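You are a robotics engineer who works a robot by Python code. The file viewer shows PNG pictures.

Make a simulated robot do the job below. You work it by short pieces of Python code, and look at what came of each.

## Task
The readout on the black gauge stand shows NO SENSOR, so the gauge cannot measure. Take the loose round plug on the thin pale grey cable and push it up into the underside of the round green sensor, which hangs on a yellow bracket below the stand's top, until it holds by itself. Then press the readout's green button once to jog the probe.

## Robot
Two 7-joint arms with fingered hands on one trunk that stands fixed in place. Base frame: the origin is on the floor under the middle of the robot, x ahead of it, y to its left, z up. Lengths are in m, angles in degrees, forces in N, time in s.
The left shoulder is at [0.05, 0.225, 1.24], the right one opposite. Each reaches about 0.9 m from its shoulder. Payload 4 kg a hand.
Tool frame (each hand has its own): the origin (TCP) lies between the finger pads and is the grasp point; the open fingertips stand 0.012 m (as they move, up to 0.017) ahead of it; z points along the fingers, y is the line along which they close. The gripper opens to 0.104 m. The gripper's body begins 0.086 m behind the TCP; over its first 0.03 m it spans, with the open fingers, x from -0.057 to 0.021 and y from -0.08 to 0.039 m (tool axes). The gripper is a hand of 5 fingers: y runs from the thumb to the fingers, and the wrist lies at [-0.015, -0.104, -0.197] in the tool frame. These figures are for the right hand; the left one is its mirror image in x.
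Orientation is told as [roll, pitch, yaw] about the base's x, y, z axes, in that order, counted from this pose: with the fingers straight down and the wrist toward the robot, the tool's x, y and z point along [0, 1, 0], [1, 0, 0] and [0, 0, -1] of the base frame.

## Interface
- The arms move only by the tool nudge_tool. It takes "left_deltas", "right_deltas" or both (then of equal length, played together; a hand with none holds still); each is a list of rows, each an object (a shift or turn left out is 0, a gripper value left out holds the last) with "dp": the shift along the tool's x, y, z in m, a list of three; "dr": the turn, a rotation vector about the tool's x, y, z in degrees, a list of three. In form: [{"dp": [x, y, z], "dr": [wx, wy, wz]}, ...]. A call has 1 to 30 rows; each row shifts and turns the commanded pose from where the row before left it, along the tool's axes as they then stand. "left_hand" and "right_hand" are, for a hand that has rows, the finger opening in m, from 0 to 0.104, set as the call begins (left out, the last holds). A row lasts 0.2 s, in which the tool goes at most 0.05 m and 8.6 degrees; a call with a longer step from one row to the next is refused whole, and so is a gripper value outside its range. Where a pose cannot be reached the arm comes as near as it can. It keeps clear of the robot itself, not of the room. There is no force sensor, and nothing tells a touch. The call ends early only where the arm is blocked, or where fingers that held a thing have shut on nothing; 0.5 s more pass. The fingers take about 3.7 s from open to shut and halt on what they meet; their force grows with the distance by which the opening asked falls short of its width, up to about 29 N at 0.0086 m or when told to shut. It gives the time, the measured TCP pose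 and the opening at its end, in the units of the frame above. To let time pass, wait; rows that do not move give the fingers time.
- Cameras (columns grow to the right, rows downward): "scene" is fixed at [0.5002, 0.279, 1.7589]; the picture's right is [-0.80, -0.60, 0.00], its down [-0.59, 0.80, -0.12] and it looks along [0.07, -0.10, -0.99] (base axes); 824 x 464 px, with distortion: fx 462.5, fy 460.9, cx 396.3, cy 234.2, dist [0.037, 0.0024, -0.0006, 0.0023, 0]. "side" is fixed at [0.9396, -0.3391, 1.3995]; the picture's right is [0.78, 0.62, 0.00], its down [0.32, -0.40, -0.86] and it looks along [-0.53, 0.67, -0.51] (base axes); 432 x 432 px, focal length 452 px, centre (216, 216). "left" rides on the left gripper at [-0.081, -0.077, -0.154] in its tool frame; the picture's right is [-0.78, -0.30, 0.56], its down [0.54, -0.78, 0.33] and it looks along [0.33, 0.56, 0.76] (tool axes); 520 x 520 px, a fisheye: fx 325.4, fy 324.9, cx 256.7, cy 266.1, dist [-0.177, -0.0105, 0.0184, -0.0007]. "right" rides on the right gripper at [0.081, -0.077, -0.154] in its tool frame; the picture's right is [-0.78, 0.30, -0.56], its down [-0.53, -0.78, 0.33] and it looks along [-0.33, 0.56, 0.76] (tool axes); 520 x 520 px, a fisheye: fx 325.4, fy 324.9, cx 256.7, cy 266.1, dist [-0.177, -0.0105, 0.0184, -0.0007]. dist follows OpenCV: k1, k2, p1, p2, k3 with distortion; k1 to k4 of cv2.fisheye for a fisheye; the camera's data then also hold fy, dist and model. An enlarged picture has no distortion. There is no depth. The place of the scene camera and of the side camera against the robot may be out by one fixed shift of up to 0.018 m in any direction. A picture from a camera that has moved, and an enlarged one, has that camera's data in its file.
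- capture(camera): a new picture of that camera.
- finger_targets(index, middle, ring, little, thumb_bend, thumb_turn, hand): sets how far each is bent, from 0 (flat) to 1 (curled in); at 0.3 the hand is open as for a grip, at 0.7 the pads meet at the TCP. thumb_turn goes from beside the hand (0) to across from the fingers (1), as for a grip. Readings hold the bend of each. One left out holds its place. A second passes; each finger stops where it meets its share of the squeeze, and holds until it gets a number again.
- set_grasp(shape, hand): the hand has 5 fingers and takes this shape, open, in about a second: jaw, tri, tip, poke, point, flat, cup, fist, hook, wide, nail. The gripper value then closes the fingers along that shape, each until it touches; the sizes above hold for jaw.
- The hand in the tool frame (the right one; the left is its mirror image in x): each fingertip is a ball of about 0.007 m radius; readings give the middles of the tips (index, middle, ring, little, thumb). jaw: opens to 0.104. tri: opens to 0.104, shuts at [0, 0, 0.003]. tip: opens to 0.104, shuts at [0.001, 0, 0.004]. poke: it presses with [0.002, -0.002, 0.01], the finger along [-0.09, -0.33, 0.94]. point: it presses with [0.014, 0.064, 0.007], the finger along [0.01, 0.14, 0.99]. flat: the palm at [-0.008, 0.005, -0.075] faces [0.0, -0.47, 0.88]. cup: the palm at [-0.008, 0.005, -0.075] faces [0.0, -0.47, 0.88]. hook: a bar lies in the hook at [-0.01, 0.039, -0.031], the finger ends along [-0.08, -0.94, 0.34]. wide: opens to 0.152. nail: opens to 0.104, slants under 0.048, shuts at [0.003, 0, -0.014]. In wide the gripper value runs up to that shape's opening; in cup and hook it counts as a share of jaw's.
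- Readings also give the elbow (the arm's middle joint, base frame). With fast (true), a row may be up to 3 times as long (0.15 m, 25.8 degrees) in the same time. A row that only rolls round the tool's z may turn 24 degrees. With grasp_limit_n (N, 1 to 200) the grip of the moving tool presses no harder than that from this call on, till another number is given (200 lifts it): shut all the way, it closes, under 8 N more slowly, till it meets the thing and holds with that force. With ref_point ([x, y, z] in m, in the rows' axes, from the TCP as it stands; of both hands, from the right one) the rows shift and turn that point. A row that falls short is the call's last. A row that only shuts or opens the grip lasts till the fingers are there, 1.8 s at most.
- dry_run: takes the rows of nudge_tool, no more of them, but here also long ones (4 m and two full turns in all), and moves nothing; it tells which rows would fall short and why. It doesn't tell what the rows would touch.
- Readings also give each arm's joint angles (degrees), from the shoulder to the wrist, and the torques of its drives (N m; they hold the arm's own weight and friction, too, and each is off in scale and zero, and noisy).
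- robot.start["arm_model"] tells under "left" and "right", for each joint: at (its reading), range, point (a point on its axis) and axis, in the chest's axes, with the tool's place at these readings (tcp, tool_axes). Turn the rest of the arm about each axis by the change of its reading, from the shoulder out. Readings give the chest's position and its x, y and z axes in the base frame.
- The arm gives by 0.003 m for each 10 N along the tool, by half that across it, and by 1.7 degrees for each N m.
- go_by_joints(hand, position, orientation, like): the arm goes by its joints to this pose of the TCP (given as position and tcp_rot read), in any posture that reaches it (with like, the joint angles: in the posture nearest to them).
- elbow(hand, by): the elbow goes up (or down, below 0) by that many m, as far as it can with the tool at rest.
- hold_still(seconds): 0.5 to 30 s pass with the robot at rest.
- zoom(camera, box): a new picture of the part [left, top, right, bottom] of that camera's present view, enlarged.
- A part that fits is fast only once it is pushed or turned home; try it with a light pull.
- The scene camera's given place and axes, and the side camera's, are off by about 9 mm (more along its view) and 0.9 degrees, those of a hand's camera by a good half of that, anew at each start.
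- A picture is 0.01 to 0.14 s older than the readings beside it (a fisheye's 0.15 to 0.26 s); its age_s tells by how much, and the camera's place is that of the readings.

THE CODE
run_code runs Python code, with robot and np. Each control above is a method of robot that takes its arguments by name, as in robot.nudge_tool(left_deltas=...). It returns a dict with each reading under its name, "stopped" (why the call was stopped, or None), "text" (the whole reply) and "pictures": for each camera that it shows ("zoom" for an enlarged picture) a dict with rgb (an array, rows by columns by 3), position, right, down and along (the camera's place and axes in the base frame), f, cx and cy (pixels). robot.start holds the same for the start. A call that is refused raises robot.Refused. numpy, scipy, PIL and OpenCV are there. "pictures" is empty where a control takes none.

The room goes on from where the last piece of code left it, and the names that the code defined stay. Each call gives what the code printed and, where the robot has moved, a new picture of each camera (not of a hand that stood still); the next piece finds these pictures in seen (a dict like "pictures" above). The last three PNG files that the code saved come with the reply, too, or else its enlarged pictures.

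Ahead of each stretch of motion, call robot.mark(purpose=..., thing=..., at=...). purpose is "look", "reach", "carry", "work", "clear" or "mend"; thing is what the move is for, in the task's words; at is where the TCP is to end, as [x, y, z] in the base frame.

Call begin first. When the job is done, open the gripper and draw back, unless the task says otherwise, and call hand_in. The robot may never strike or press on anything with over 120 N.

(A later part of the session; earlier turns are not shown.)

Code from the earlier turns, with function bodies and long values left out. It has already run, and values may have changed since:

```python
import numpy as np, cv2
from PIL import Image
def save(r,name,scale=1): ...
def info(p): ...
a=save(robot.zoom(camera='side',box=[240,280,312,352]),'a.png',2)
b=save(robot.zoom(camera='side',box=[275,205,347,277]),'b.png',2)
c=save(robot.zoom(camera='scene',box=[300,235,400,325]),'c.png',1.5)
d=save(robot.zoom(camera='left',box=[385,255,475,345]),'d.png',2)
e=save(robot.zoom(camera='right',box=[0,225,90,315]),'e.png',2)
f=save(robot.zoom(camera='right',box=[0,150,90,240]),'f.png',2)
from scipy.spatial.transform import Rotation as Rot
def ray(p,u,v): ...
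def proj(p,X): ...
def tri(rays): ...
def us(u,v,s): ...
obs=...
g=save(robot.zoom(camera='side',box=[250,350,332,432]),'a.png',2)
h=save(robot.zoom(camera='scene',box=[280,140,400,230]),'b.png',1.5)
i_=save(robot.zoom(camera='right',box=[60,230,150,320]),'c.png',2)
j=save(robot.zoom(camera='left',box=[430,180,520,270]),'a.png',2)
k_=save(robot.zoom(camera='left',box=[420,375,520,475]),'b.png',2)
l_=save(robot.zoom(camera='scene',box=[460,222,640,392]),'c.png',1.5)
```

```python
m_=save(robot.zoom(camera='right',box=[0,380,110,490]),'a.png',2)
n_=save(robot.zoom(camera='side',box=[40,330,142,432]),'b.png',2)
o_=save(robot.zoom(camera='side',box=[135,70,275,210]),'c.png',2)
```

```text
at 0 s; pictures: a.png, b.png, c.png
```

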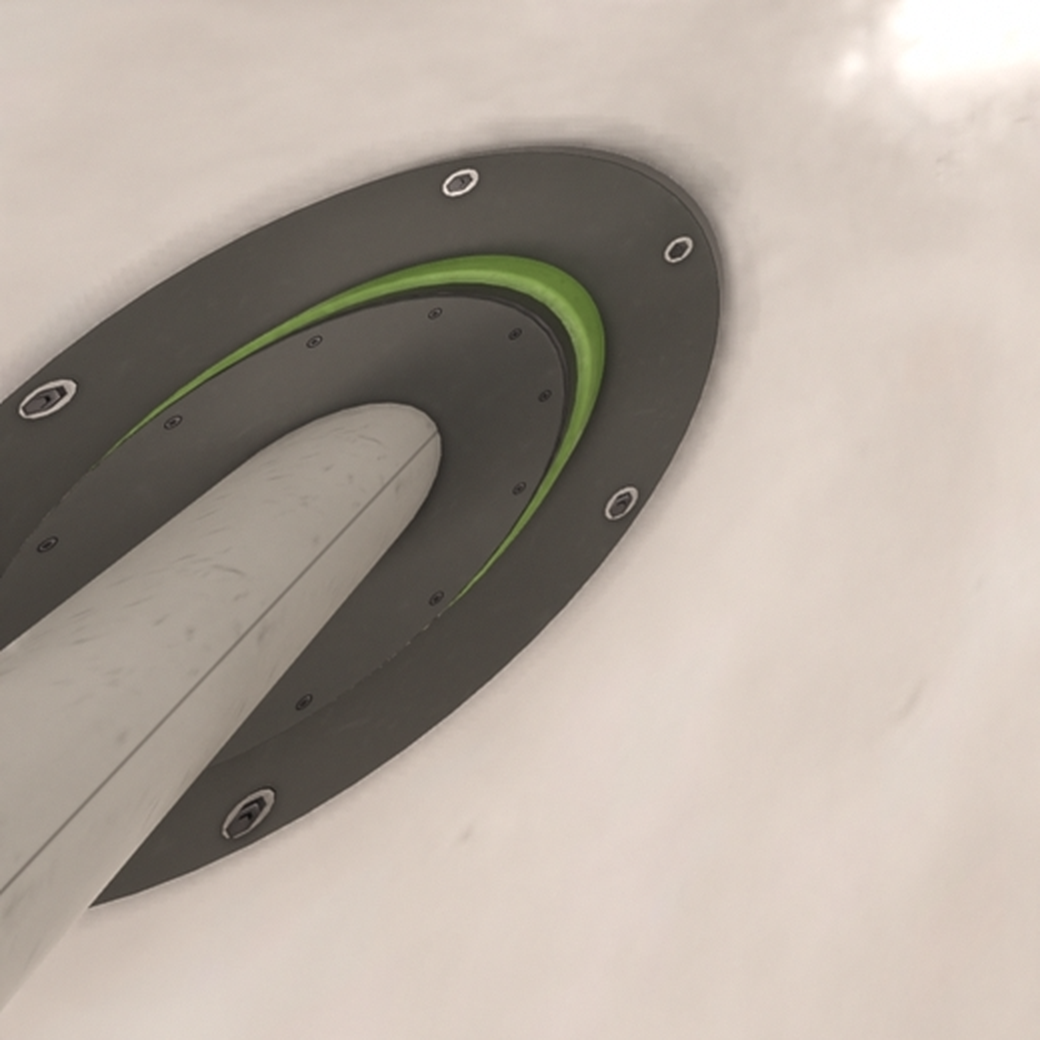

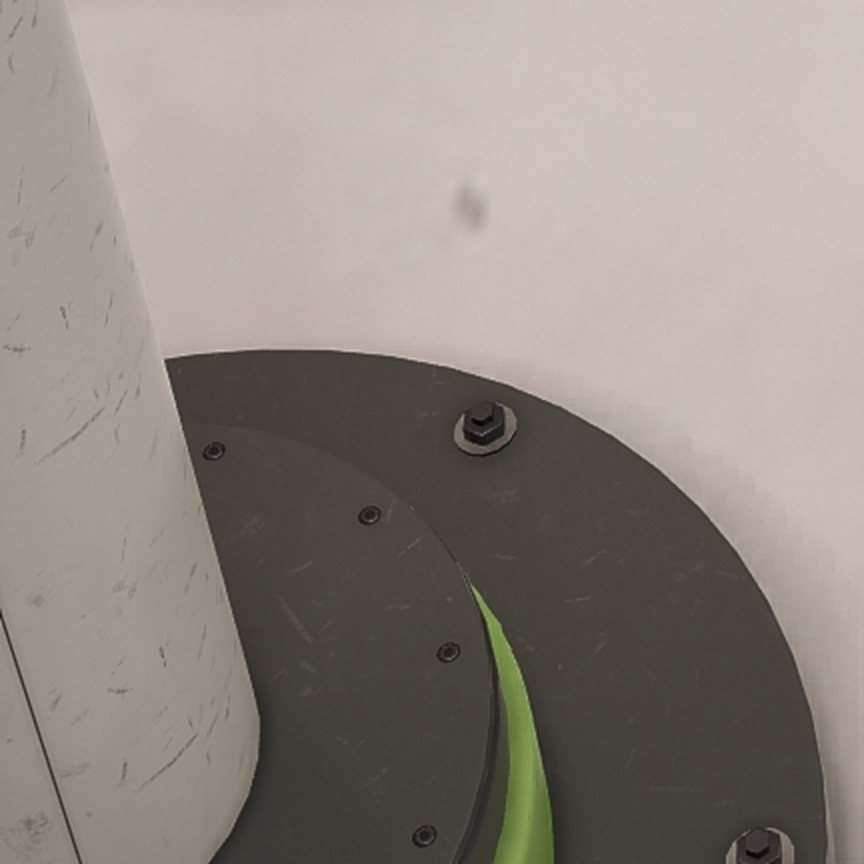

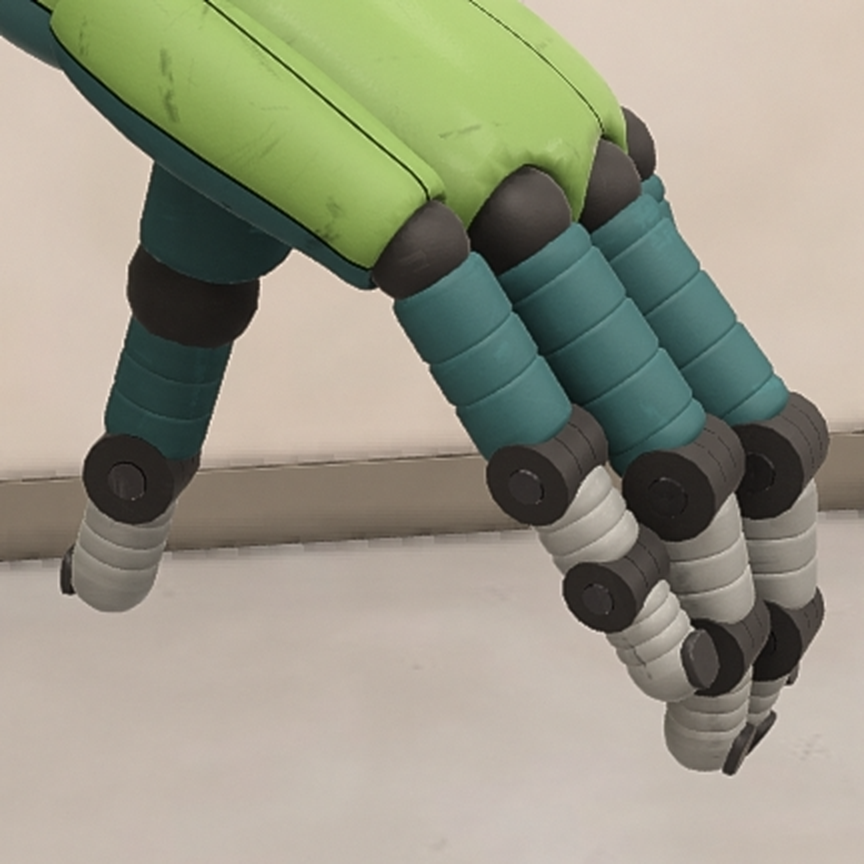

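```python
def onz(p,uv,z):
    o,d_=ray(p,*uv); return o+d_*(z-o[2])/d_[2]
big={'scene':(l_,1.5,[(701,81),(434,127),(344,386),(528,605),(802,557)]),
'left':(k_,2,[(626,182),(383,218),(401,446),(729,753)]),
'right':(m_,2,[(460,182),(678,249),(621,503),(248,813),(48,399)]),
'side':(n_,2,[(485,430)])}
small={'scene':(l_,1.5,[(745,204),(662,173),(577,187),(510,242),(481,325),(498,414),(557,484),(641,517),(728,502)]),
'left':(k_,2,[(1004,550),(897,428),(761,338),(638,297),(548,306),(504,355),(513,438),(578,540),(695,644)]),
'right':(m_,2,[(47,544),(172,422),(314,342),(434,313),(515,333),(545,396),(519,488),(436,598),(304,702)]),
'side':(n_,2,[(213,451),(369,515),(448,652),(424,835)])}
for nm,D,z in (('big',big,0.03),('small',small,0.12)):
    for cam,(p,s,L) in D.items():
        for uv in L:
            X=onz(p,us(*uv,s),z); print(nm,cam,X,round(np.hypot(*X[:2]),3),round(np.degrees(np.arctan2(X[1],X[0]))))
```

```text
big scene [ 0.0893 -0.2534  0.03  ] 0.269 -71
big scene [ 0.2632 -0.0714  0.03  ] 0.273 -15
big scene [0.1938 0.1703 0.03  ] 0.258 41
big scene [-0.05  0.23  0.03] 0.235 102
big scene [-0.2236  0.0491  0.03  ] 0.229 168
big left [ 0.2227 -0.064   0.03  ] 0.232 -16
big left [0.1587 0.1768 0.03  ] 0.238 48
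big left [-0.0827  0.2417  0.03  ] 0.255 109
big left [-0.2603  0.0643  0.03  ] 0.268 166
big right [0.1682 0.1943 0.03  ] 0.257 49
big right [ 0.2362 -0.0441  0.03  ] 0.24 -11
big right [ 0.0643 -0.2215  0.03  ] 0.231 -74
big right [-0.1749 -0.1604  0.03  ] 0.237 -137
big right [-0.0724  0.2543  0.03  ] 0.264 106
big side [-0.0897  0.2585  0.03  ] 0.274 109
small scene [ 0.0198 -0.1592  0.12  ] 0.16 -83
small scene [ 0.0929 -0.1385  0.12  ] 0.167 -56
small scene [ 0.1455 -0.0843  0.12  ] 0.168 -30
small scene [ 0.1652 -0.0104  0.12  ] 0.166 -4
small scene [0.1448 0.0632 0.12  ] 0.158 24
small scene [0.0899 0.1166 0.12  ] 0.147 52
small scene [0.0159 0.135  0.12  ] 0.136 83
small scene [-0.0573  0.1151  0.12  ] 0.129 116
small scene [-0.1099  0.0605  0.12  ] 0.125 151
small left [-0.0197 -0.1471  0.12  ] 0.148 -98
small left [ 0.0533 -0.1278  0.12  ] 0.138 -67
small left [ 0.1078 -0.0746  0.12  ] 0.131 -35
small left [ 0.1286 -0.0027  0.12  ] 0.129 -1
small left [0.1086 0.0711 0.12  ] 0.13 33
small left [0.0559 0.1253 0.12  ] 0.137 66
small left [-0.018   0.1459  0.12  ] 0.147 97
small left [-0.0909  0.1265  0.12  ] 0.156 126
small left [-0.1451  0.0728  0.12  ] 0.162 153
small right [-0.0792  0.1405  0.12  ] 0.161 119
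small right [-0.0072  0.1604  0.12  ] 0.161 93
small right [0.0655 0.1406 0.12  ] 0.155 65
small right [0.1193 0.0886 0.12  ] 0.149 37
small right [0.1402 0.016  0.12  ] 0.141 7
small right [ 0.1209 -0.0578  0.12  ] 0.134 -26
small right [ 0.0686 -0.1103  0.12  ] 0.13 -58
small right [-0.0037 -0.1301  0.12  ] 0.13 -92
small right [-0.0761 -0.1112  0.12  ] 0.135 -124
small side [-0.0996  0.1447  0.12  ] 0.176 125
small side [-0.0256  0.1646  0.12  ] 0.167 99
small side [0.0485 0.1446 0.12  ] 0.153 71
small side [0.1028 0.0907 0.12  ] 0.137 41
at 0 s; pictures: none, as the robot has not moved
```

```python
from scipy.optimize import least_squares
CAMS=['scene','side','left','right']
corr={k:np.zeros(6) for k in CAMS}
def cp(cam,p,cr=None):
    x=(corr if cr is None else cr)[cam]
    R=np.array([p['right'],p['down'],p['along']]).T
    U,_,Vt=np.linalg.svd(R); R=U@Vt
    R2=R@Rot.from_rotvec(x[:3]).as_matrix()
    q={k:v for k,v in p.items()}
    q['position']=np.array(p['position'])+R@x[3:]
    q['right'],q['down'],q['along']=R2.T
    return q
obs.update({
'S3':[('side',g,us(756,531,2)),('scene',h,us(471,285,1.5)),('left',j,us(270,558,2)),('right',i_,us(624,398,2))],
'S4':[('side',g,us(162,817,2)),('scene',h,us(807,270,1.5)),('left',j,us(482,672,2)),('right',i_,us(559,824,2))],
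'D1':[('side',g,us(675,457,2)),('scene',h,us(508,345,1.5)),('left',j,us(264,597,2)),('right',i_,us(536,421,2))],
'D2':[('side',g,us(520,532,2)),('scene',h,us(600,339,1.5)),('left',j,us(317,625,2)),('right',i_,us(519,537,2))],
'zero':[('scene',h,us(462,125,1.5)),('left',j,us(328,510,2)),('right',i_,us(846,486,2))],
'green':[('side',g,us(250,425,2)),('scene',h,us(742,444,1.5)),('left',j,us(358,720,2)),('right',i_,us(321,685,2))],
'blue':[('side',g,us(204,273,2)),('scene',h,us(762,550,1.5)),('left',j,us(320,773,2)),('right',i_,us(152,677,2))],
'white':[('side',g,us(299,588,2)),('scene',h,us(723,339,1.5)),('left',j,us(397,667,2)),('right',i_,us(480,692,2))],
})
obs['C2']+= [('scene',h,us(367,322,1.5)),('left',j,us(243,390,2))]
known=[]  # (cam,p,uv,kind,angle)
for nm,D,z,off,st in (('big',big,0.03,45,60),('small',small,0.12,0,30)):
    for cam,(p,s,L) in D.items():
        for uv in L:
            X=onz(p,us(*uv,s),z); an=np.degrees(np.arctan2(X[1],X[0]))
            if cam=='side': an-=7
            known.append((cam,p,us(*uv,s),nm,off+st*round((an-off)/st)))
def angres(q,uv,X):
    o,d_=ray(q,*uv); v=X-o; v/=np.linalg.norm(v)
    e1=np.cross(d_,q['down']); e1/=np.linalg.norm(e1); e2=np.cross(d_,e1)
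    return np.array([v@e1,v@e2])
def R_of(rot):
    return Rot.from_euler('xyz',rot,degrees=True).as_matrix()@np.array([[0,1,0],[1,0,0],[0,0,-1.]]).T
print(R_of(robot.start['left_tcp_rot']).T)
def BA(verbose=True):
    global corr,PT
    names=list(obs)
    X0=np.array([tri([ray(cp(cm,p),*uv) for cm,p,uv in obs[n]])[0] for n in names])
    x0=np.r_[np.concatenate([corr[k] for k in CAMS]),[0.245,0.03,0,0.146,0.12,0],X0.ravel()]
    def fun(x,ret=False):
        cr={k:x[6*i:6*i+6] for i,k in enumerate(CAMS)}
        gp=x[24:30]; X=x[30:].reshape(-1,3); r=[];lab=[]
        cache={}
        def Q(cm,p):
            if id(p) not in cache: cache[id(p)]=cp(cm,p,cr)
            return cache[id(p)]
        for n,Xn in zip(names,X):
            for cm,p,uv in obs[n]:
                r.append(angres(Q(cm,p),uv,Xn)/0.0006);lab.append((n,cm))
        for cm,p,uv,nm,an in known:
            R_,z_,da=gp[:3] if nm=='big' else gp[3:]
            t=np.radians(an)+da
            r.append(angres(Q(cm,p),uv,np.array([R_*np.cos(t),R_*np.sin(t),z_]))/0.0006);lab.append((nm,cm,an))
        if ret: return lab,r
        for k in CAMS:
            sr,st=(np.radians(0.6),0.011) if k in('scene','side') else (np.radians(0.35),0.003)
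            r.append(cr[k][:3]/sr); r.append(cr[k][3:]/st)
        return np.concatenate(r)
    s=least_squares(fun,x0,loss='soft_l1',f_scale=2.5,x_scale=0.01)
    corr={k:s.x[6*i:6*i+6] for i,k in enumerate(CAMS)}
    PT=dict(zip(names,s.x[30:].reshape(-1,3)))
    if verbose:
        for k in CAMS: print(k,np.degrees(corr[k][:3]),corr[k][3:])
        print(s.x[24:30],s.cost)
        for n in names: print(n,PT[n])
        for l,r in zip(*fun(s.x,True)):
            if np.linalg.norm(r)>2: print('res',l,r)
    return s
s=BA()
```

```text
[[-0.3322  0.9432 -0.    ]
 [ 0.9432  0.3322  0.0035]
 [ 0.0033  0.0012 -1.    ]]
scene [-0.4567  0.3052  0.6081] [0.0161 0.0055 0.024 ]
side [-0.3633  0.0548 -0.0132] [-0.0059  0.0038  0.0027]
left [ 0.0666 -0.1684 -0.6646] [-0.0004  0.0025  0.0004]
right [-0.6929  0.3128 -0.3233] [ 0.0052 -0.0018  0.0005]
[0.2453 0.0487 0.0091 0.1435 0.1407 0.0009] 24.41042067805869
S1 [0.6107 0.3143 0.711 ]
S2 [0.544  0.2436 0.6548]
O [0.5748 0.2438 0.6801]
C1 [0.5794 0.3578 0.9431]
ent [0.595  0.2702 0.7508]
bolt [0.5784 0.2615 0.0266]
C2 [0.7162 0.2131 0.942 ]
S3 [0.7659 0.169  0.7098]
S4 [0.6992 0.098  0.6535]
D1 [0.7473 0.1767 0.7051]
D2 [0.7299 0.158  0.6907]
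zero [0.8121 0.1249 0.6597]
green [0.6778 0.1565 0.6781]
blue [0.6536 0.1792 0.6781]
white [0.702  0.1338 0.678 ]
at 0 s; pictures: none, as the robot has not moved
```

```python
def zoomat(cam,X,half,name=None,scale=2):
    p0=robot.capture(camera=cam)['pictures'][cam]
    u,v=proj(cp(cam,p0),X)
    H,W=p0['rgb'].shape[:2]
    l=int(np.clip(round(u-half),0,W-2*half)); t=int(np.clip(round(v-half),0,H-2*half))
    p=robot.zoom(camera=cam,box=[l,t,l+2*half,t+2*half])['pictures']['zoom']
    if name: save(p,name,scale)
    return p
Xs=np.array([0.62,0.35,0.88])
s1=zoomat('side',Xs,22,'a.png'); s2=zoomat('right',Xs,18,'b.png'); s3=zoomat('left',Xs,22,'c.png')
for p in (s1,s2,s3): info(p)
```

```text
{'position': array([ 0.9396, -0.3391,  1.3995]), 'right': array([0.7837, 0.6212, 0.    ]), 'down': array([ 0.3199, -0.4035, -0.8572]), 'along': array([-0.5325,  0.6718, -0.5149]), 'f': 4432.4, 'cx': -687.3, 'cy': -58.9, 'age_s': 0.105} (432, 432, 3)
{'position': array([0.5456, 0.053 , 1.3368]), 'right': array([ 0.5358, -0.6344,  0.5571]), 'down': array([-0.5555, -0.7618, -0.3333]), 'along': array([ 0.6359, -0.1309, -0.7606]), 'f': 995.2, 'cx': 1471.4, 'cy': 626.8, 'age_s': 0.212} (520, 520, 3)
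{'position': array([0.4239, 0.3321, 1.3753]), 'right': array([-0.0195, -0.8308, -0.5563]), 'down': array([-0.909 ,  0.2465, -0.3361]), 'along': array([ 0.4163,  0.4991, -0.76  ]), 'f': 1939.9, 'cx': -833.6, 'cy': 289.4, 'age_s': 0.26} (520, 520, 3)
at 0 s; pictures: a.png, b.png, c.png
```

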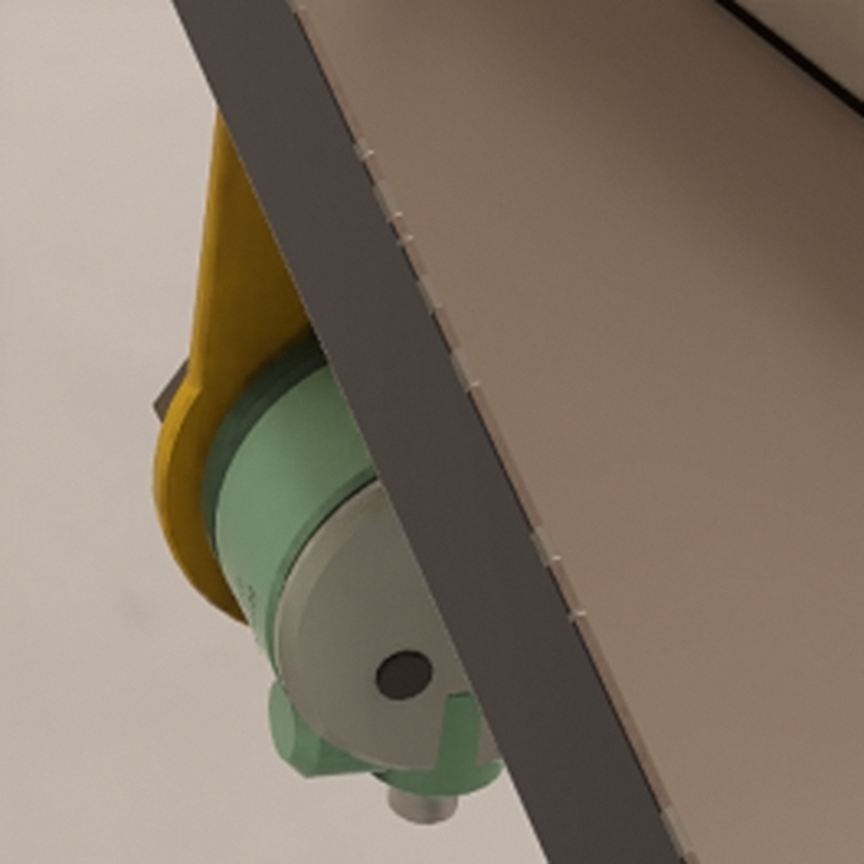

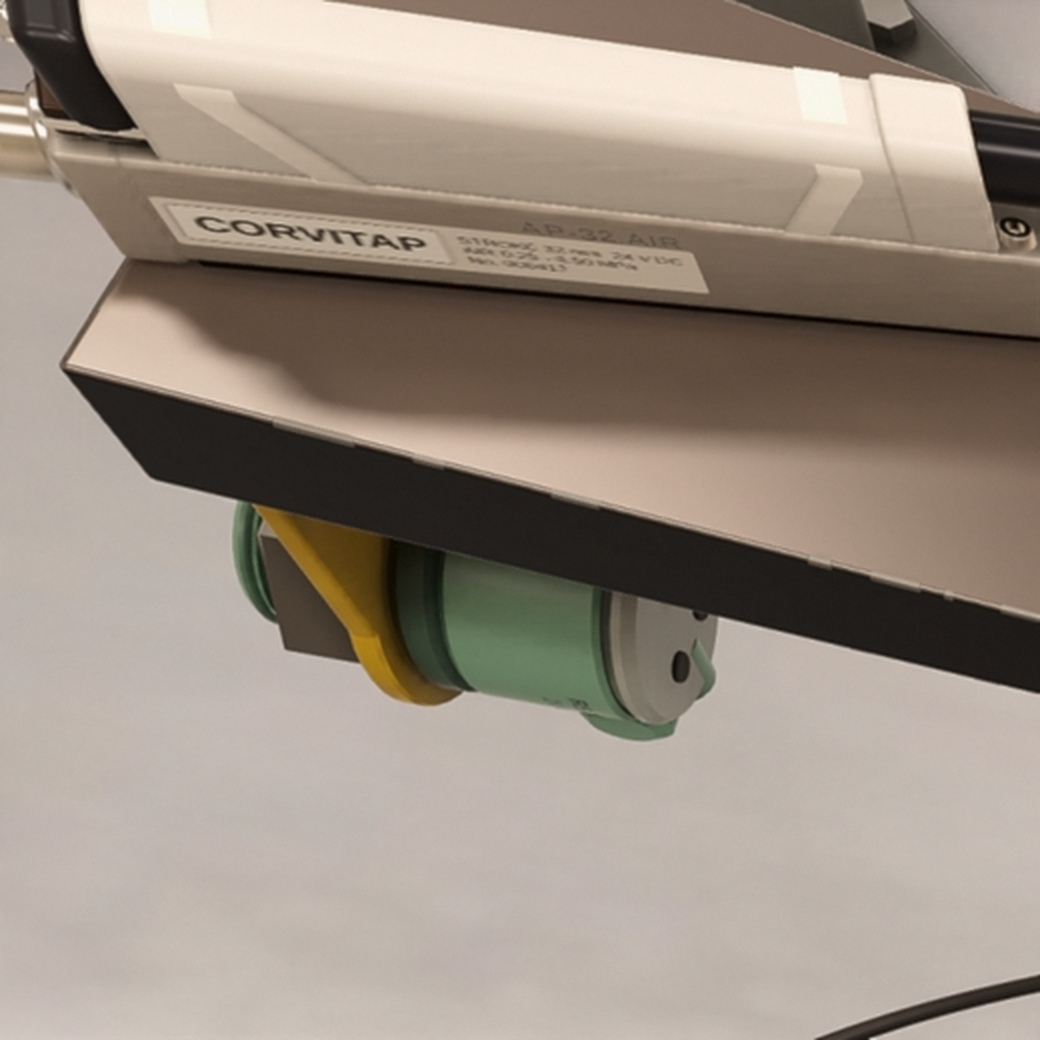

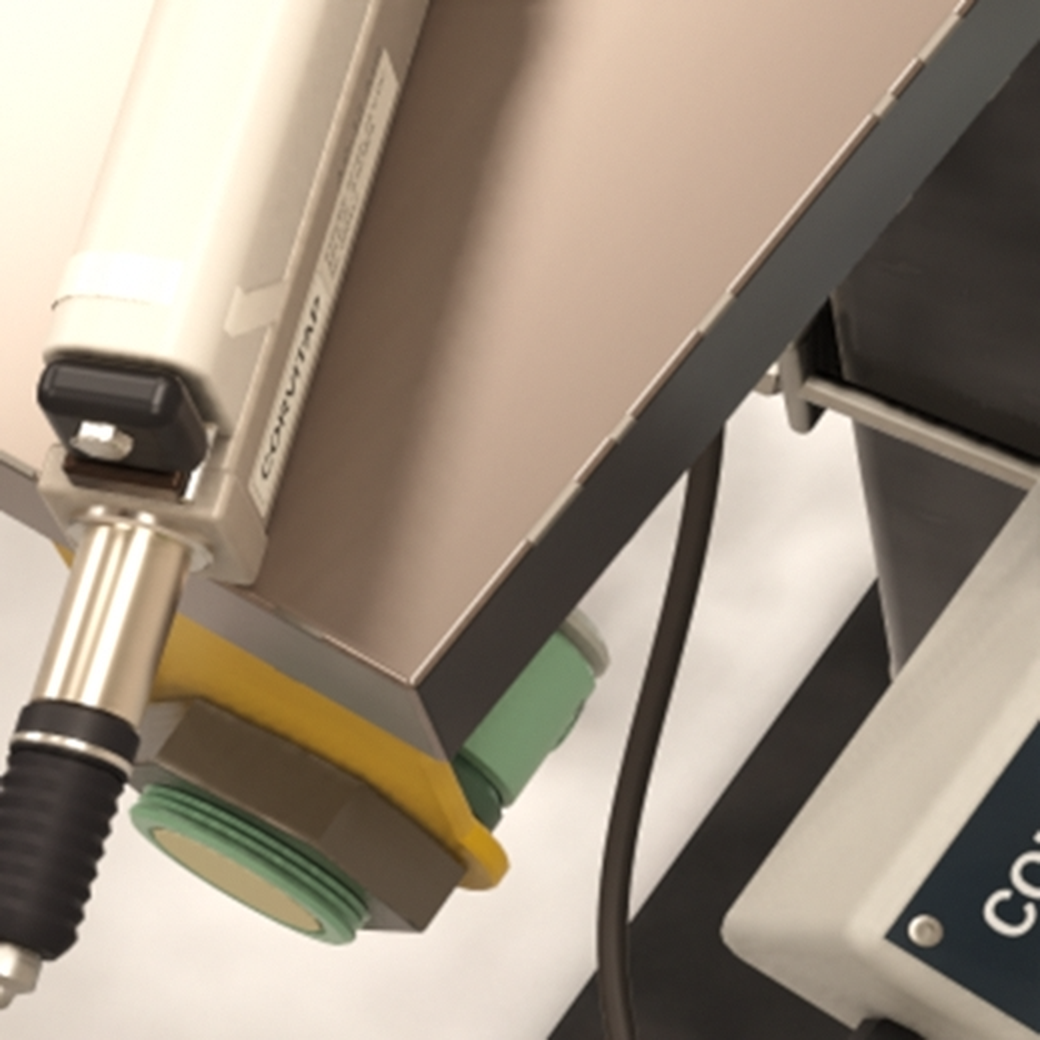

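```python
Xp=np.array([0.592,0.265,0.72])
p1=zoomat('side',Xp,22,'a.png'); p2=zoomat('right',Xp,16,'b.png'); p3=zoomat('left',Xp,16,'c.png')
for p in (p1,p2,p3): info(p)
```

```text
{'position': array([ 0.9396, -0.3391,  1.3995]), 'right': array([0.7837, 0.6212, 0.    ]), 'down': array([ 0.3199, -0.4035, -0.8572]), 'along': array([-0.5325,  0.6718, -0.5149]), 'f': 4432.4, 'cx': -294.5, 'cy': -814.9, 'age_s': 0.105} (432, 432, 3)
{'position': array([0.5456, 0.053 , 1.3368]), 'right': array([ 0.5358, -0.6344,  0.5571]), 'down': array([-0.5555, -0.7618, -0.3333]), 'along': array([ 0.6359, -0.1309, -0.7606]), 'f': 1786.3, 'cx': 2047.0, 'cy': 209.8, 'age_s': 0.212} (520, 520, 3)
{'position': array([0.4239, 0.3321, 1.3753]), 'right': array([-0.0195, -0.8308, -0.5563]), 'down': array([-0.909 ,  0.2465, -0.3361]), 'along': array([ 0.4163,  0.4991, -0.76  ]), 'f': 1939.9, 'cx': -1291.5, 'cy': 51.3, 'age_s': 0.26} (520, 520, 3)
at 0 s; pictures: a.png, b.png, c.png
```

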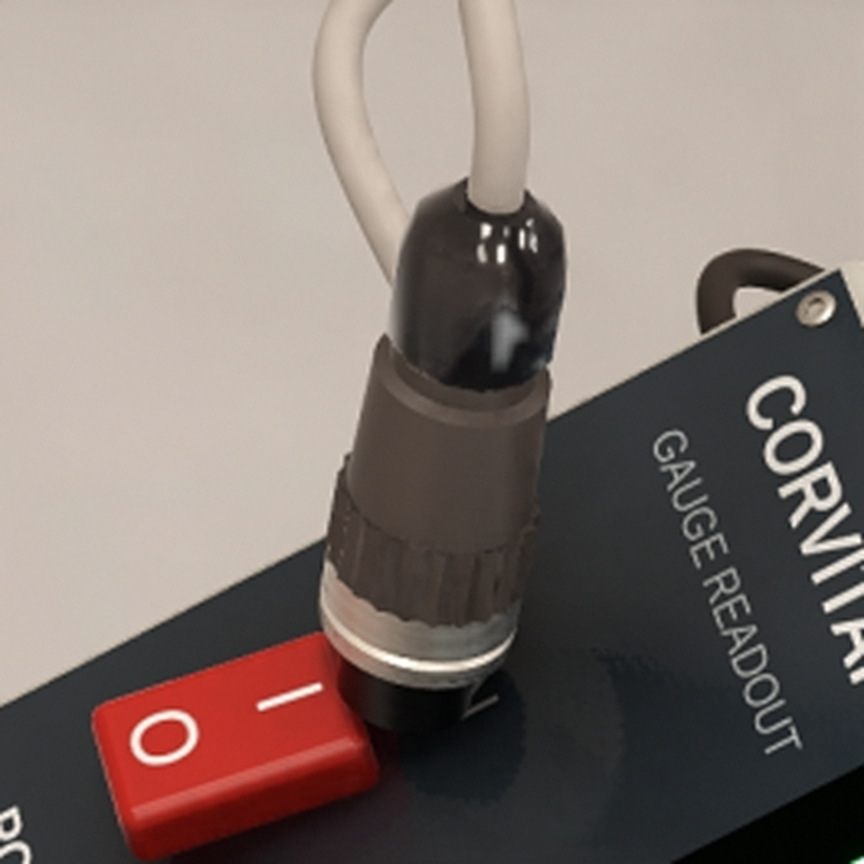

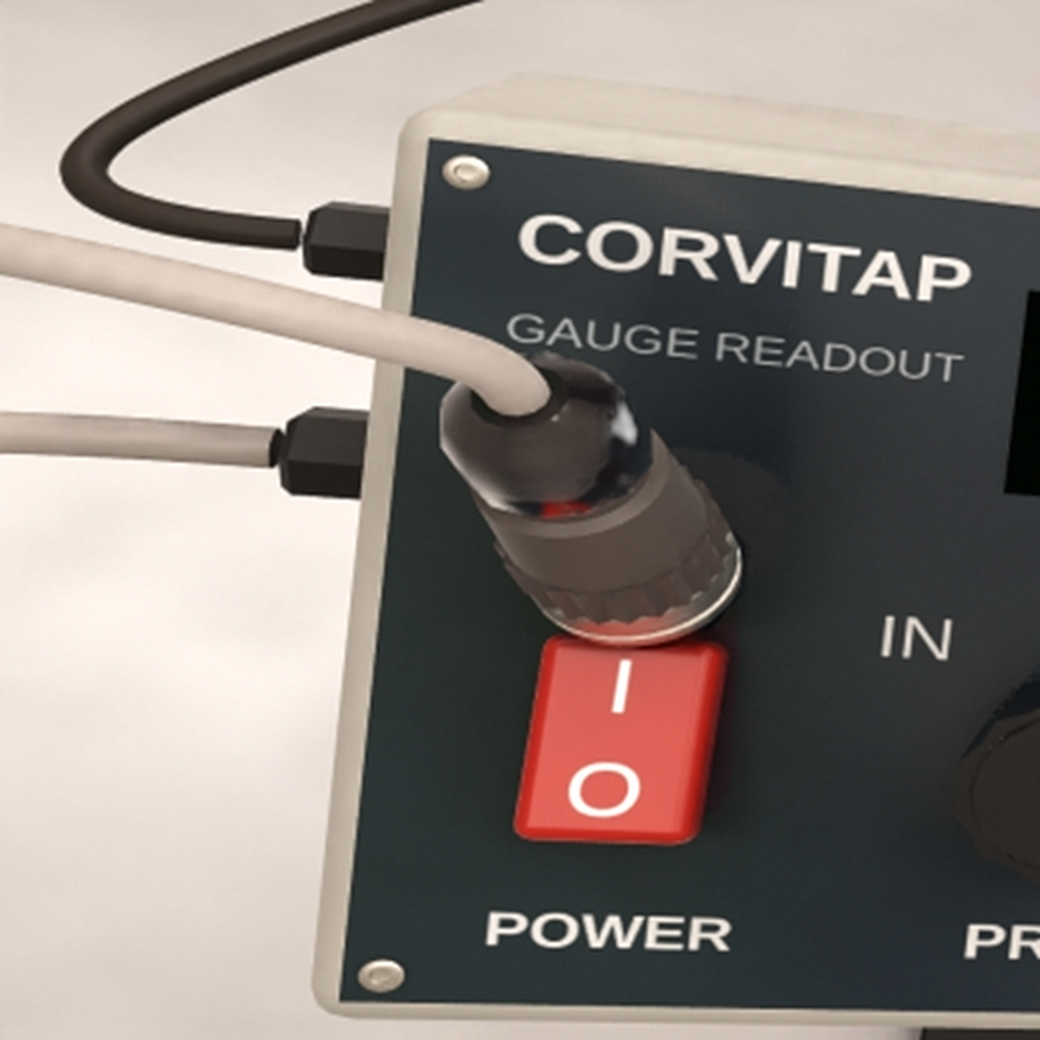

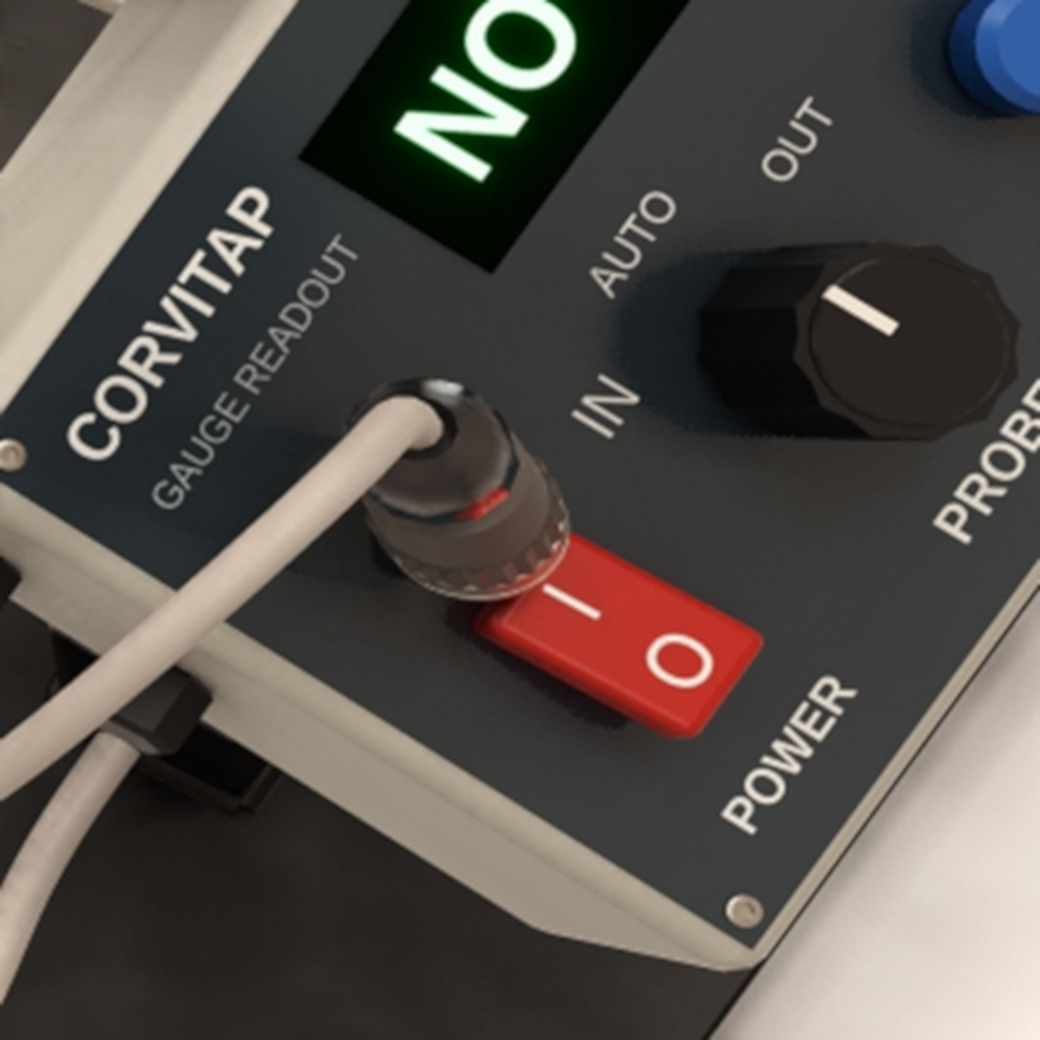

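```python
p4=zoomat('scene',Xp,22,'a.png',1.5)
U=(PT['S1']+PT['S2']-PT['S3']-PT['S4']); U[2]=0; U/=np.linalg.norm(U)
N=np.cross([0,0,1],U); Z=np.array([0,0,1.])
print(U,N,np.degrees(np.arctan2(-N[1],-N[0])))
def T(*L): return tri([ray(cp(cm,p),*us(u,v,s)) for cm,p,u,v,s in L])
print('entry',T(('side',p1,496,198,2),('right',p2,516,392,2),('left',p3,420,423,2)))
print('knob top',T(('left',p3,908,342,2),('right',e,713,628,2)))
print('dot',T(('side',s1,404,675,2),('right',s2,681,666,2)))
print('gland',T(('right',p2,272,448,2),('left',p3,125,740,2)))
def linedist(o,d_,P,A):
    n=np.cross(d_,A); n/=np.linalg.norm(n); return (o-P)@n
sil=[('side',p1,374,355,2,'b'),('side',p1,550,385,2,'b'),('side',p1,351,450,2,'b'),('side',p1,537,495,2,'b'),
('side',p1,321,590,2,'c'),('side',p1,520,625,2,'c'),
('right',p2,470,495,2,'b'),('right',p2,662,440,2,'b'),('right',p2,497,545,2,'b'),('right',p2,693,477,2,'b'),('right',p2,535,603,2,'c'),('right',p2,733,530,2,'c'),
('left',p3,371,530,2,'c'),('left',p3,557,485,2,'c')]
E=T(('side',p1,496,198,2),('right',p2,516,392,2),('left',p3,420,423,2))[0]
def fun(x):
    P=E+np.array([x[0],x[1],0]); A=np.array([x[2],x[3],1]);A/=np.linalg.norm(A)
    r=[abs(linedist(*ray(cp(cm,p),*us(u,v,s)),P,A))-(x[4] if k=='b' else x[5]) for cm,p,u,v,s,k in sil]
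    return np.r_[r,x[0],x[1]]
ss=least_squares(fun,[0,0,0.1,0.1,0.009,0.01],x_scale=0.01); print(ss.x,ss.fun)
PE=E+np.array([ss.x[0],ss.x[1],0]); PA=np.array([ss.x[2],ss.x[3],1]);PA/=np.linalg.norm(PA)
print(PE,PA,PA@U,PA@N)
def circ(P,A,r,n=48):
    e1=np.cross(A,[1,0.1,0]);e1/=np.linalg.norm(e1);e2=np.cross(A,e1)
    t=np.linspace(0,2*np.pi,n); return P+r*(np.outer(np.cos(t),e1)+np.outer(np.sin(t),e2))
def overlay(cam,p,curves,name,scale=2,col=(255,255,0)):
    im=np.array(Image.fromarray(p['rgb']).resize((int(p['rgb'].shape[1]*scale),int(p['rgb'].shape[0]*scale)),Image.LANCZOS))
    q=cp(cam,p)
    for C in curves:
        uv=(np.atleast_2d(proj(q,C))+.5)*scale-.5
        if len(uv)==1: cv2.circle(im,tuple(np.int32(uv[0]*16)),48,col,1,cv2.LINE_AA,4)
        else: cv2.polylines(im,[np.int32(uv*16)],False,col,1,cv2.LINE_AA,4)
    Image.fromarray(im).save(name)
prof=[(0,0.004),(0.019,0.0088),(0.039,0.0098),(0.049,0.0102),(0.056,0.0102),(0.066,0.0075)]
overlay('side',p1,[circ(PE-PA*s_,PA,r) for s_,r in prof],'b.png')
overlay('right',p2,[circ(PE-PA*s_,PA,r) for s_,r in prof],'c.png')
```

```text
[-0.7297  0.6838  0.    ] [-0.6838 -0.7297  0.    ] 46.859859023165185
entry (array([0.5946, 0.2703, 0.7502]), array([0.0003, 0.0004, 0.0003]))
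knob top (array([0.6118, 0.209 , 0.691 ]), array([0.0005, 0.0005]))
dot (array([0.6206, 0.3504, 0.8494]), array([0.0001, 0.0001]))
gland (array([0.5767, 0.3094, 0.666 ]), array([0.0001, 0.0001]))
[-0.0002  0.      0.0088  0.1388  0.0098  0.0108] [-0.0005 -0.0004  0.0002  0.0003 -0.0002  0.     -0.0002 -0.0004  0.0006  0.0003  0.     -0.     -0.      0.0002 -0.0002  0.    ]
[0.5944 0.2704 0.7502] [0.0087 0.1375 0.9905] 0.08767127007950255 -0.10630416448607083
at 0 s; pictures: a.png, b.png, c.png
```

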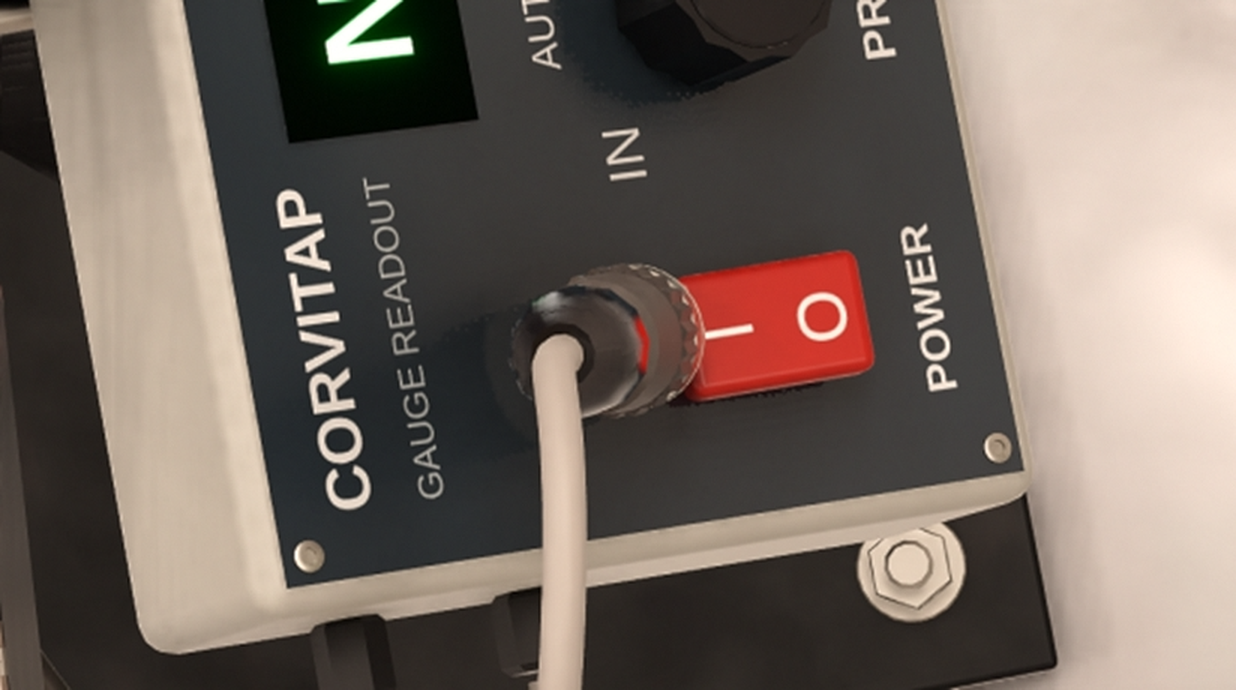

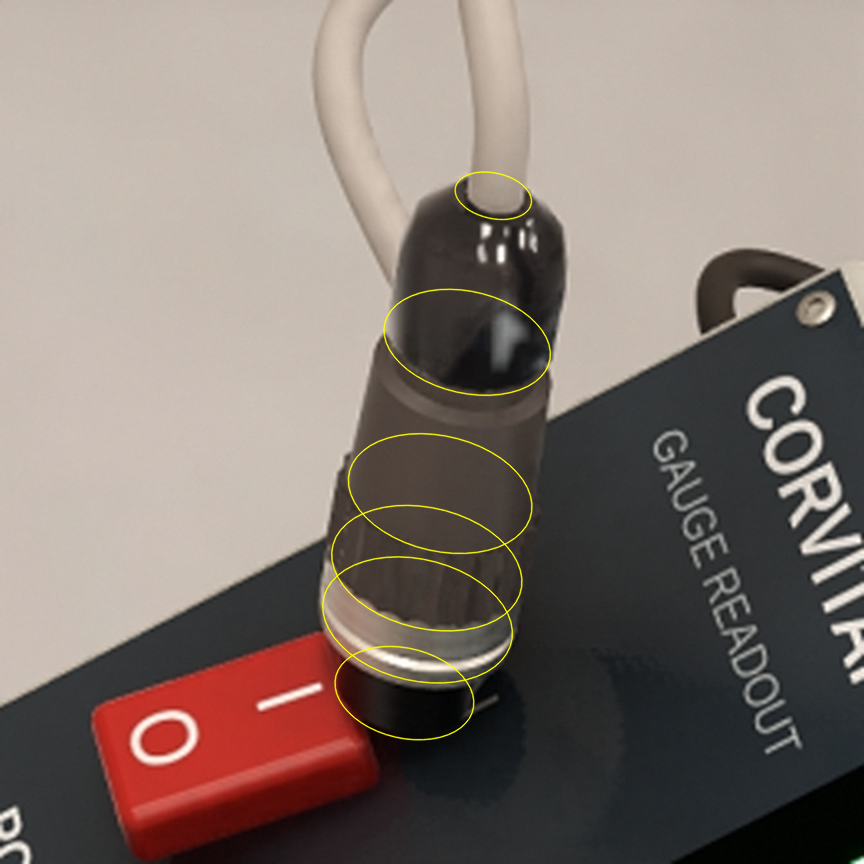

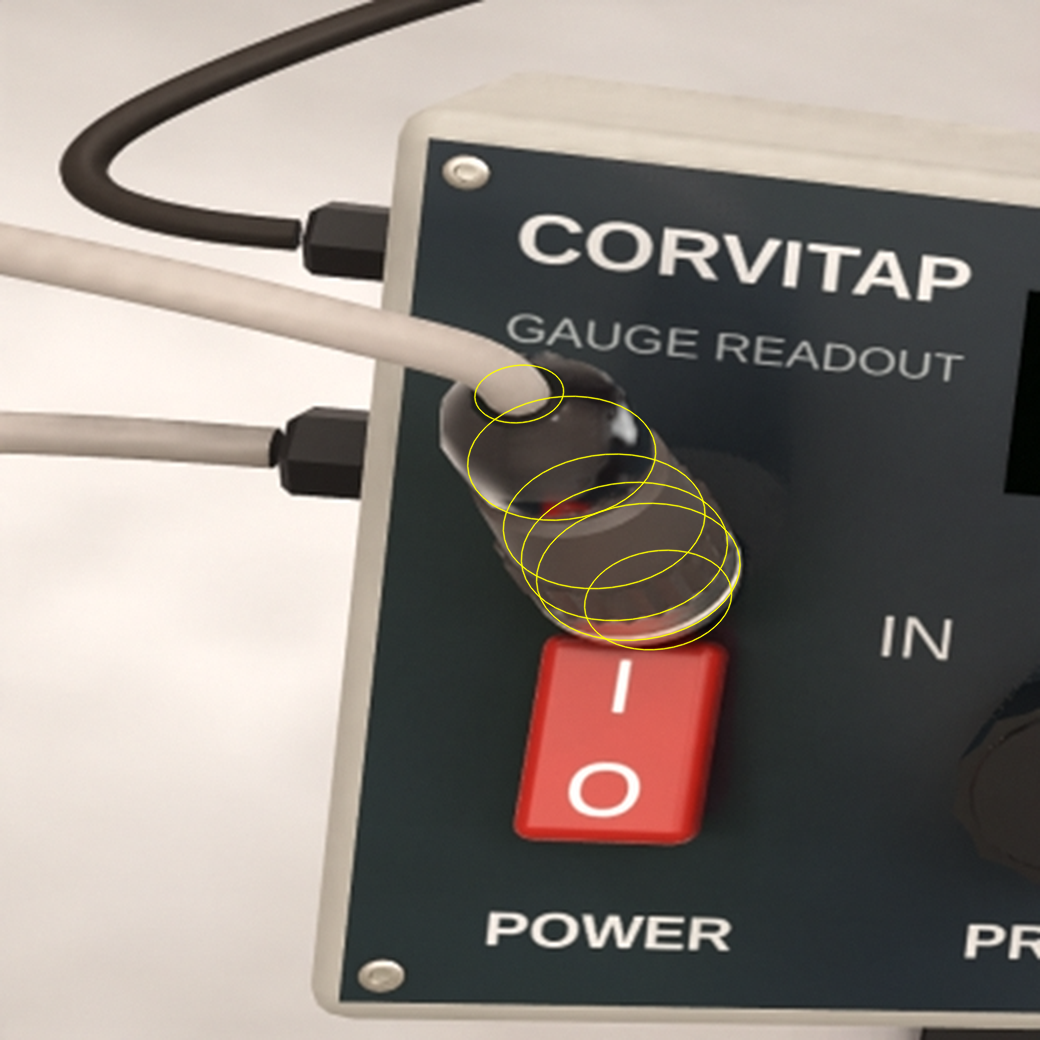

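```python
cs=[(643,165),(645,230),(645,300),(640,360),(630,420),(607,475),(570,520),(548,565),(560,595),(610,614),(655,603),(685,560),(685,500),(668,440),(650,390),(635,330)]
ce=[(505,478),(480,463),(400,444),(300,422),(210,407),(185,395),(170,368),(145,357),(100,372),(65,405),(60,440),(85,470),(150,491),(250,495),(350,497),(412,500)]
cd=[(652,383),(635,388),(580,445),(510,505),(440,560),(370,595),(290,612),(255,635),(250,670),(280,715),(340,736),(400,712),(440,660),(465,600),(500,545)]
ca=[(376,350),(377,290),(365,200),(355,110),(358,80),(385,120),(440,165),(495,187),(420,185),(350,193),(300,220),(277,270),(290,335),(315,385)]
def dens(L,s):
    L=np.array([us(*q,s) for q in L]); t=np.linspace(0,len(L)-1,400)
    return np.stack([np.interp(t,np.arange(len(L)),L[:,k]) for k in (0,1)],1)
O0=PE.copy(); O0[2]=0
def sf(X): X=np.array(X)-O0; return np.stack([X@U,X@N,X@Z],-1)
cable=[]
for q in cs:
    o,d_=ray(cp('scene',c),*us(*q,1.5)); P=o+np.outer(np.linspace(0.85,1.2,700),d_)
    er=0
    for cm,p,L in (('right',e,ce),('left',d,cd)):
        er=er+np.linalg.norm(proj(cp(cm,p),P)[:,None]-dens(L,2)[None],axis=2).min(1)
    X=P[er.argmin()]; cable.append(X); print(X,sf(X),er.min().round(1))
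cable=np.array(cable)
for n in ('S1','S2','C1','C2','O','green'): print(n,sf(PT[n]))
print('knob',sf([0.6118,0.209,0.691]),'dot',sf([0.6206,0.3504,0.8494]))
# socket along the side ray
o,d_=ray(cp('side',s1),*us(422,803,2))
for z in (0.85,0.84,0.83,0.82): X=o+d_*(z-o[2])/d_[2]; print(X,sf(X))
# hand joints
Rr=R_of(robot.start['right_tcp_rot']); Pr=np.array(robot.start['right_position'])
for nm,uv,x in (('thumb tip',(114,572),0),('thumb ip',(127,481),-0.009),('thumb mcp',(193,285),0),('little tip',(672,665),-0.0436),('little dip',(596,598),-0.049),('little pip',(525,486),-0.05),('little mcp',(420,250),-0.045),('ring pip',(668,496),-0.036),('ring mcp',(520,215),-0.028),('ring tip',(703,735),-0.028),('ring dip',(708,660),-0.035)):
    o,d_=ray(cp('side',o_),*us(*uv,2)); o=Rr.T@(o-Pr); d_=Rr.T@d_
    print(nm,o+d_*(x-o[0])/d_[0])
AM=robot.start['arm_model']; CH=np.array(robot.start['chest position'])
def fk(hand,q):
    m=AM[hand]; R=np.eye(3); t=np.zeros(3); pts=[]
    for i in range(7):
        ax=np.array(m['axis'][i]); ax/=np.linalg.norm(ax); p=np.array(m['point'][i])
        pts.append(R@p+t+CH)
        Ri=Rot.from_rotvec(ax*np.radians(q[i]-m['at'][i])).as_matrix()
        t=t+R@(p-Ri@p); R=R@Ri
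    Ta=np.array(m['tool_axes']).T; u_,_,v_=np.linalg.svd(Ta)
    return R@np.array(m['tcp'])+t+CH,R@(u_@v_),np.array(pts)
def ik(hand,P,R,q0,w=0.0002):
    rg=np.array(AM[hand]['range'])
    def fu(q):
        p,r,_=fk(hand,q)
        return np.r_[(p-P)*10,Rot.from_matrix(r@R.T).as_rotvec()*2,(q-q0)*w]
    s=least_squares(fu,np.clip(q0,rg[:,0]+1,rg[:,1]-1),bounds=(rg[:,0],rg[:,1]),max_nfev=60)
    return s.x,np.linalg.norm(s.fun[:6])
print(fk('left',robot.start['left_joint angles']))
```

```text
[0.5945 0.2705 0.7523] [-0.     -0.0001  0.7523] 0.9
[0.5811 0.2843 0.7741] [ 0.0192 -0.0011  0.7741] 0.5
[0.5698 0.2995 0.7749] [ 0.0379 -0.0045  0.7749] 1.3
[0.5622 0.3138 0.7637] [ 0.0532 -0.0097  0.7637] 1.2
[0.556  0.3295 0.7459] [ 0.0685 -0.0169  0.7459] 0.4
[0.5535 0.3469 0.7253] [ 0.0822 -0.0279  0.7253] 0.3
[0.5558 0.3649 0.7058] [ 0.0928 -0.0426  0.7058] 0.8
[0.5549 0.3816 0.6801] [ 0.1048 -0.0542  0.6801] 0.4
[0.547  0.3868 0.6772] [ 0.1142 -0.0526  0.6772] 1.5
[0.5319 0.3828 0.675 ] [ 0.1225 -0.0393  0.675 ] 0.2
[0.5231 0.3726 0.6736] [ 0.1219 -0.0258  0.6736] 2.4
[0.5228 0.356  0.6897] [ 0.1108 -0.0135  0.6897] 0.6
[0.534  0.3434 0.6697] [ 0.094  -0.012   0.6697] 0.6
[0.5488 0.3322 0.6677] [ 0.0755 -0.0139  0.6677] 1.2
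[0.5623 0.3236 0.6631] [ 0.0598 -0.0169  0.6631] 1.0
[0.5769 0.3119 0.6607] [ 0.0412 -0.0183  0.6607] 1.1
S1 [ 0.0181 -0.0432  0.711 ]
S2 [0.0185 0.054  0.6548]
C1 [ 0.0707 -0.0536  0.9431]
C2 [-0.1281 -0.0415  0.942 ]
O [-0.0039  0.0328  0.6801]
green [-0.1387  0.026   0.6781]
knob [-0.0547  0.0329  0.691 ] dot [ 0.0356 -0.0763  0.8494]
[0.633  0.3316 0.85  ] [ 0.0138 -0.0711  0.85  ]
[0.6274 0.344  0.84  ] [ 0.0263 -0.0763  0.84  ]
[0.6219 0.3564 0.83  ] [ 0.0388 -0.0816  0.83  ]
[0.6163 0.3687 0.82  ] [ 0.0513 -0.0868  0.82  ]
thumb tip [ 0.     -0.0608  0.0013]
thumb ip [-0.009  -0.0522 -0.0214]
thumb mcp [ 0.     -0.0416 -0.0552]
little tip [-0.0436  0.0573 -0.0198]
little dip [-0.049   0.0464 -0.0319]
little pip [-0.05    0.0352 -0.049 ]
little mcp [-0.045   0.017  -0.0817]
ring pip [-0.036   0.0536 -0.0444]
ring mcp [-0.028   0.0267 -0.0829]
ring tip [-0.028   0.0588  0.0001]
ring dip [-0.035   0.0608 -0.0172]
(array([0.4703, 0.4327, 1.2223]), array([[-0.3324,  0.9431,  0.0024],
       [ 0.9431,  0.3324,  0.    ],
       [-0.0008,  0.0022, -1.    ]]), array([[0.0501, 0.1543, 1.2404],
       [0.0501, 0.2243, 1.2404],
       [0.0523, 0.3244, 1.2721],
       [0.0761, 0.5554, 1.3524],
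       [0.1742, 0.5209, 1.3793],
       [0.3664, 0.4121, 1.4192],
       [0.3977, 0.4231, 1.3754]]))
at 0 s; pictures: none, as the robot has not moved
```

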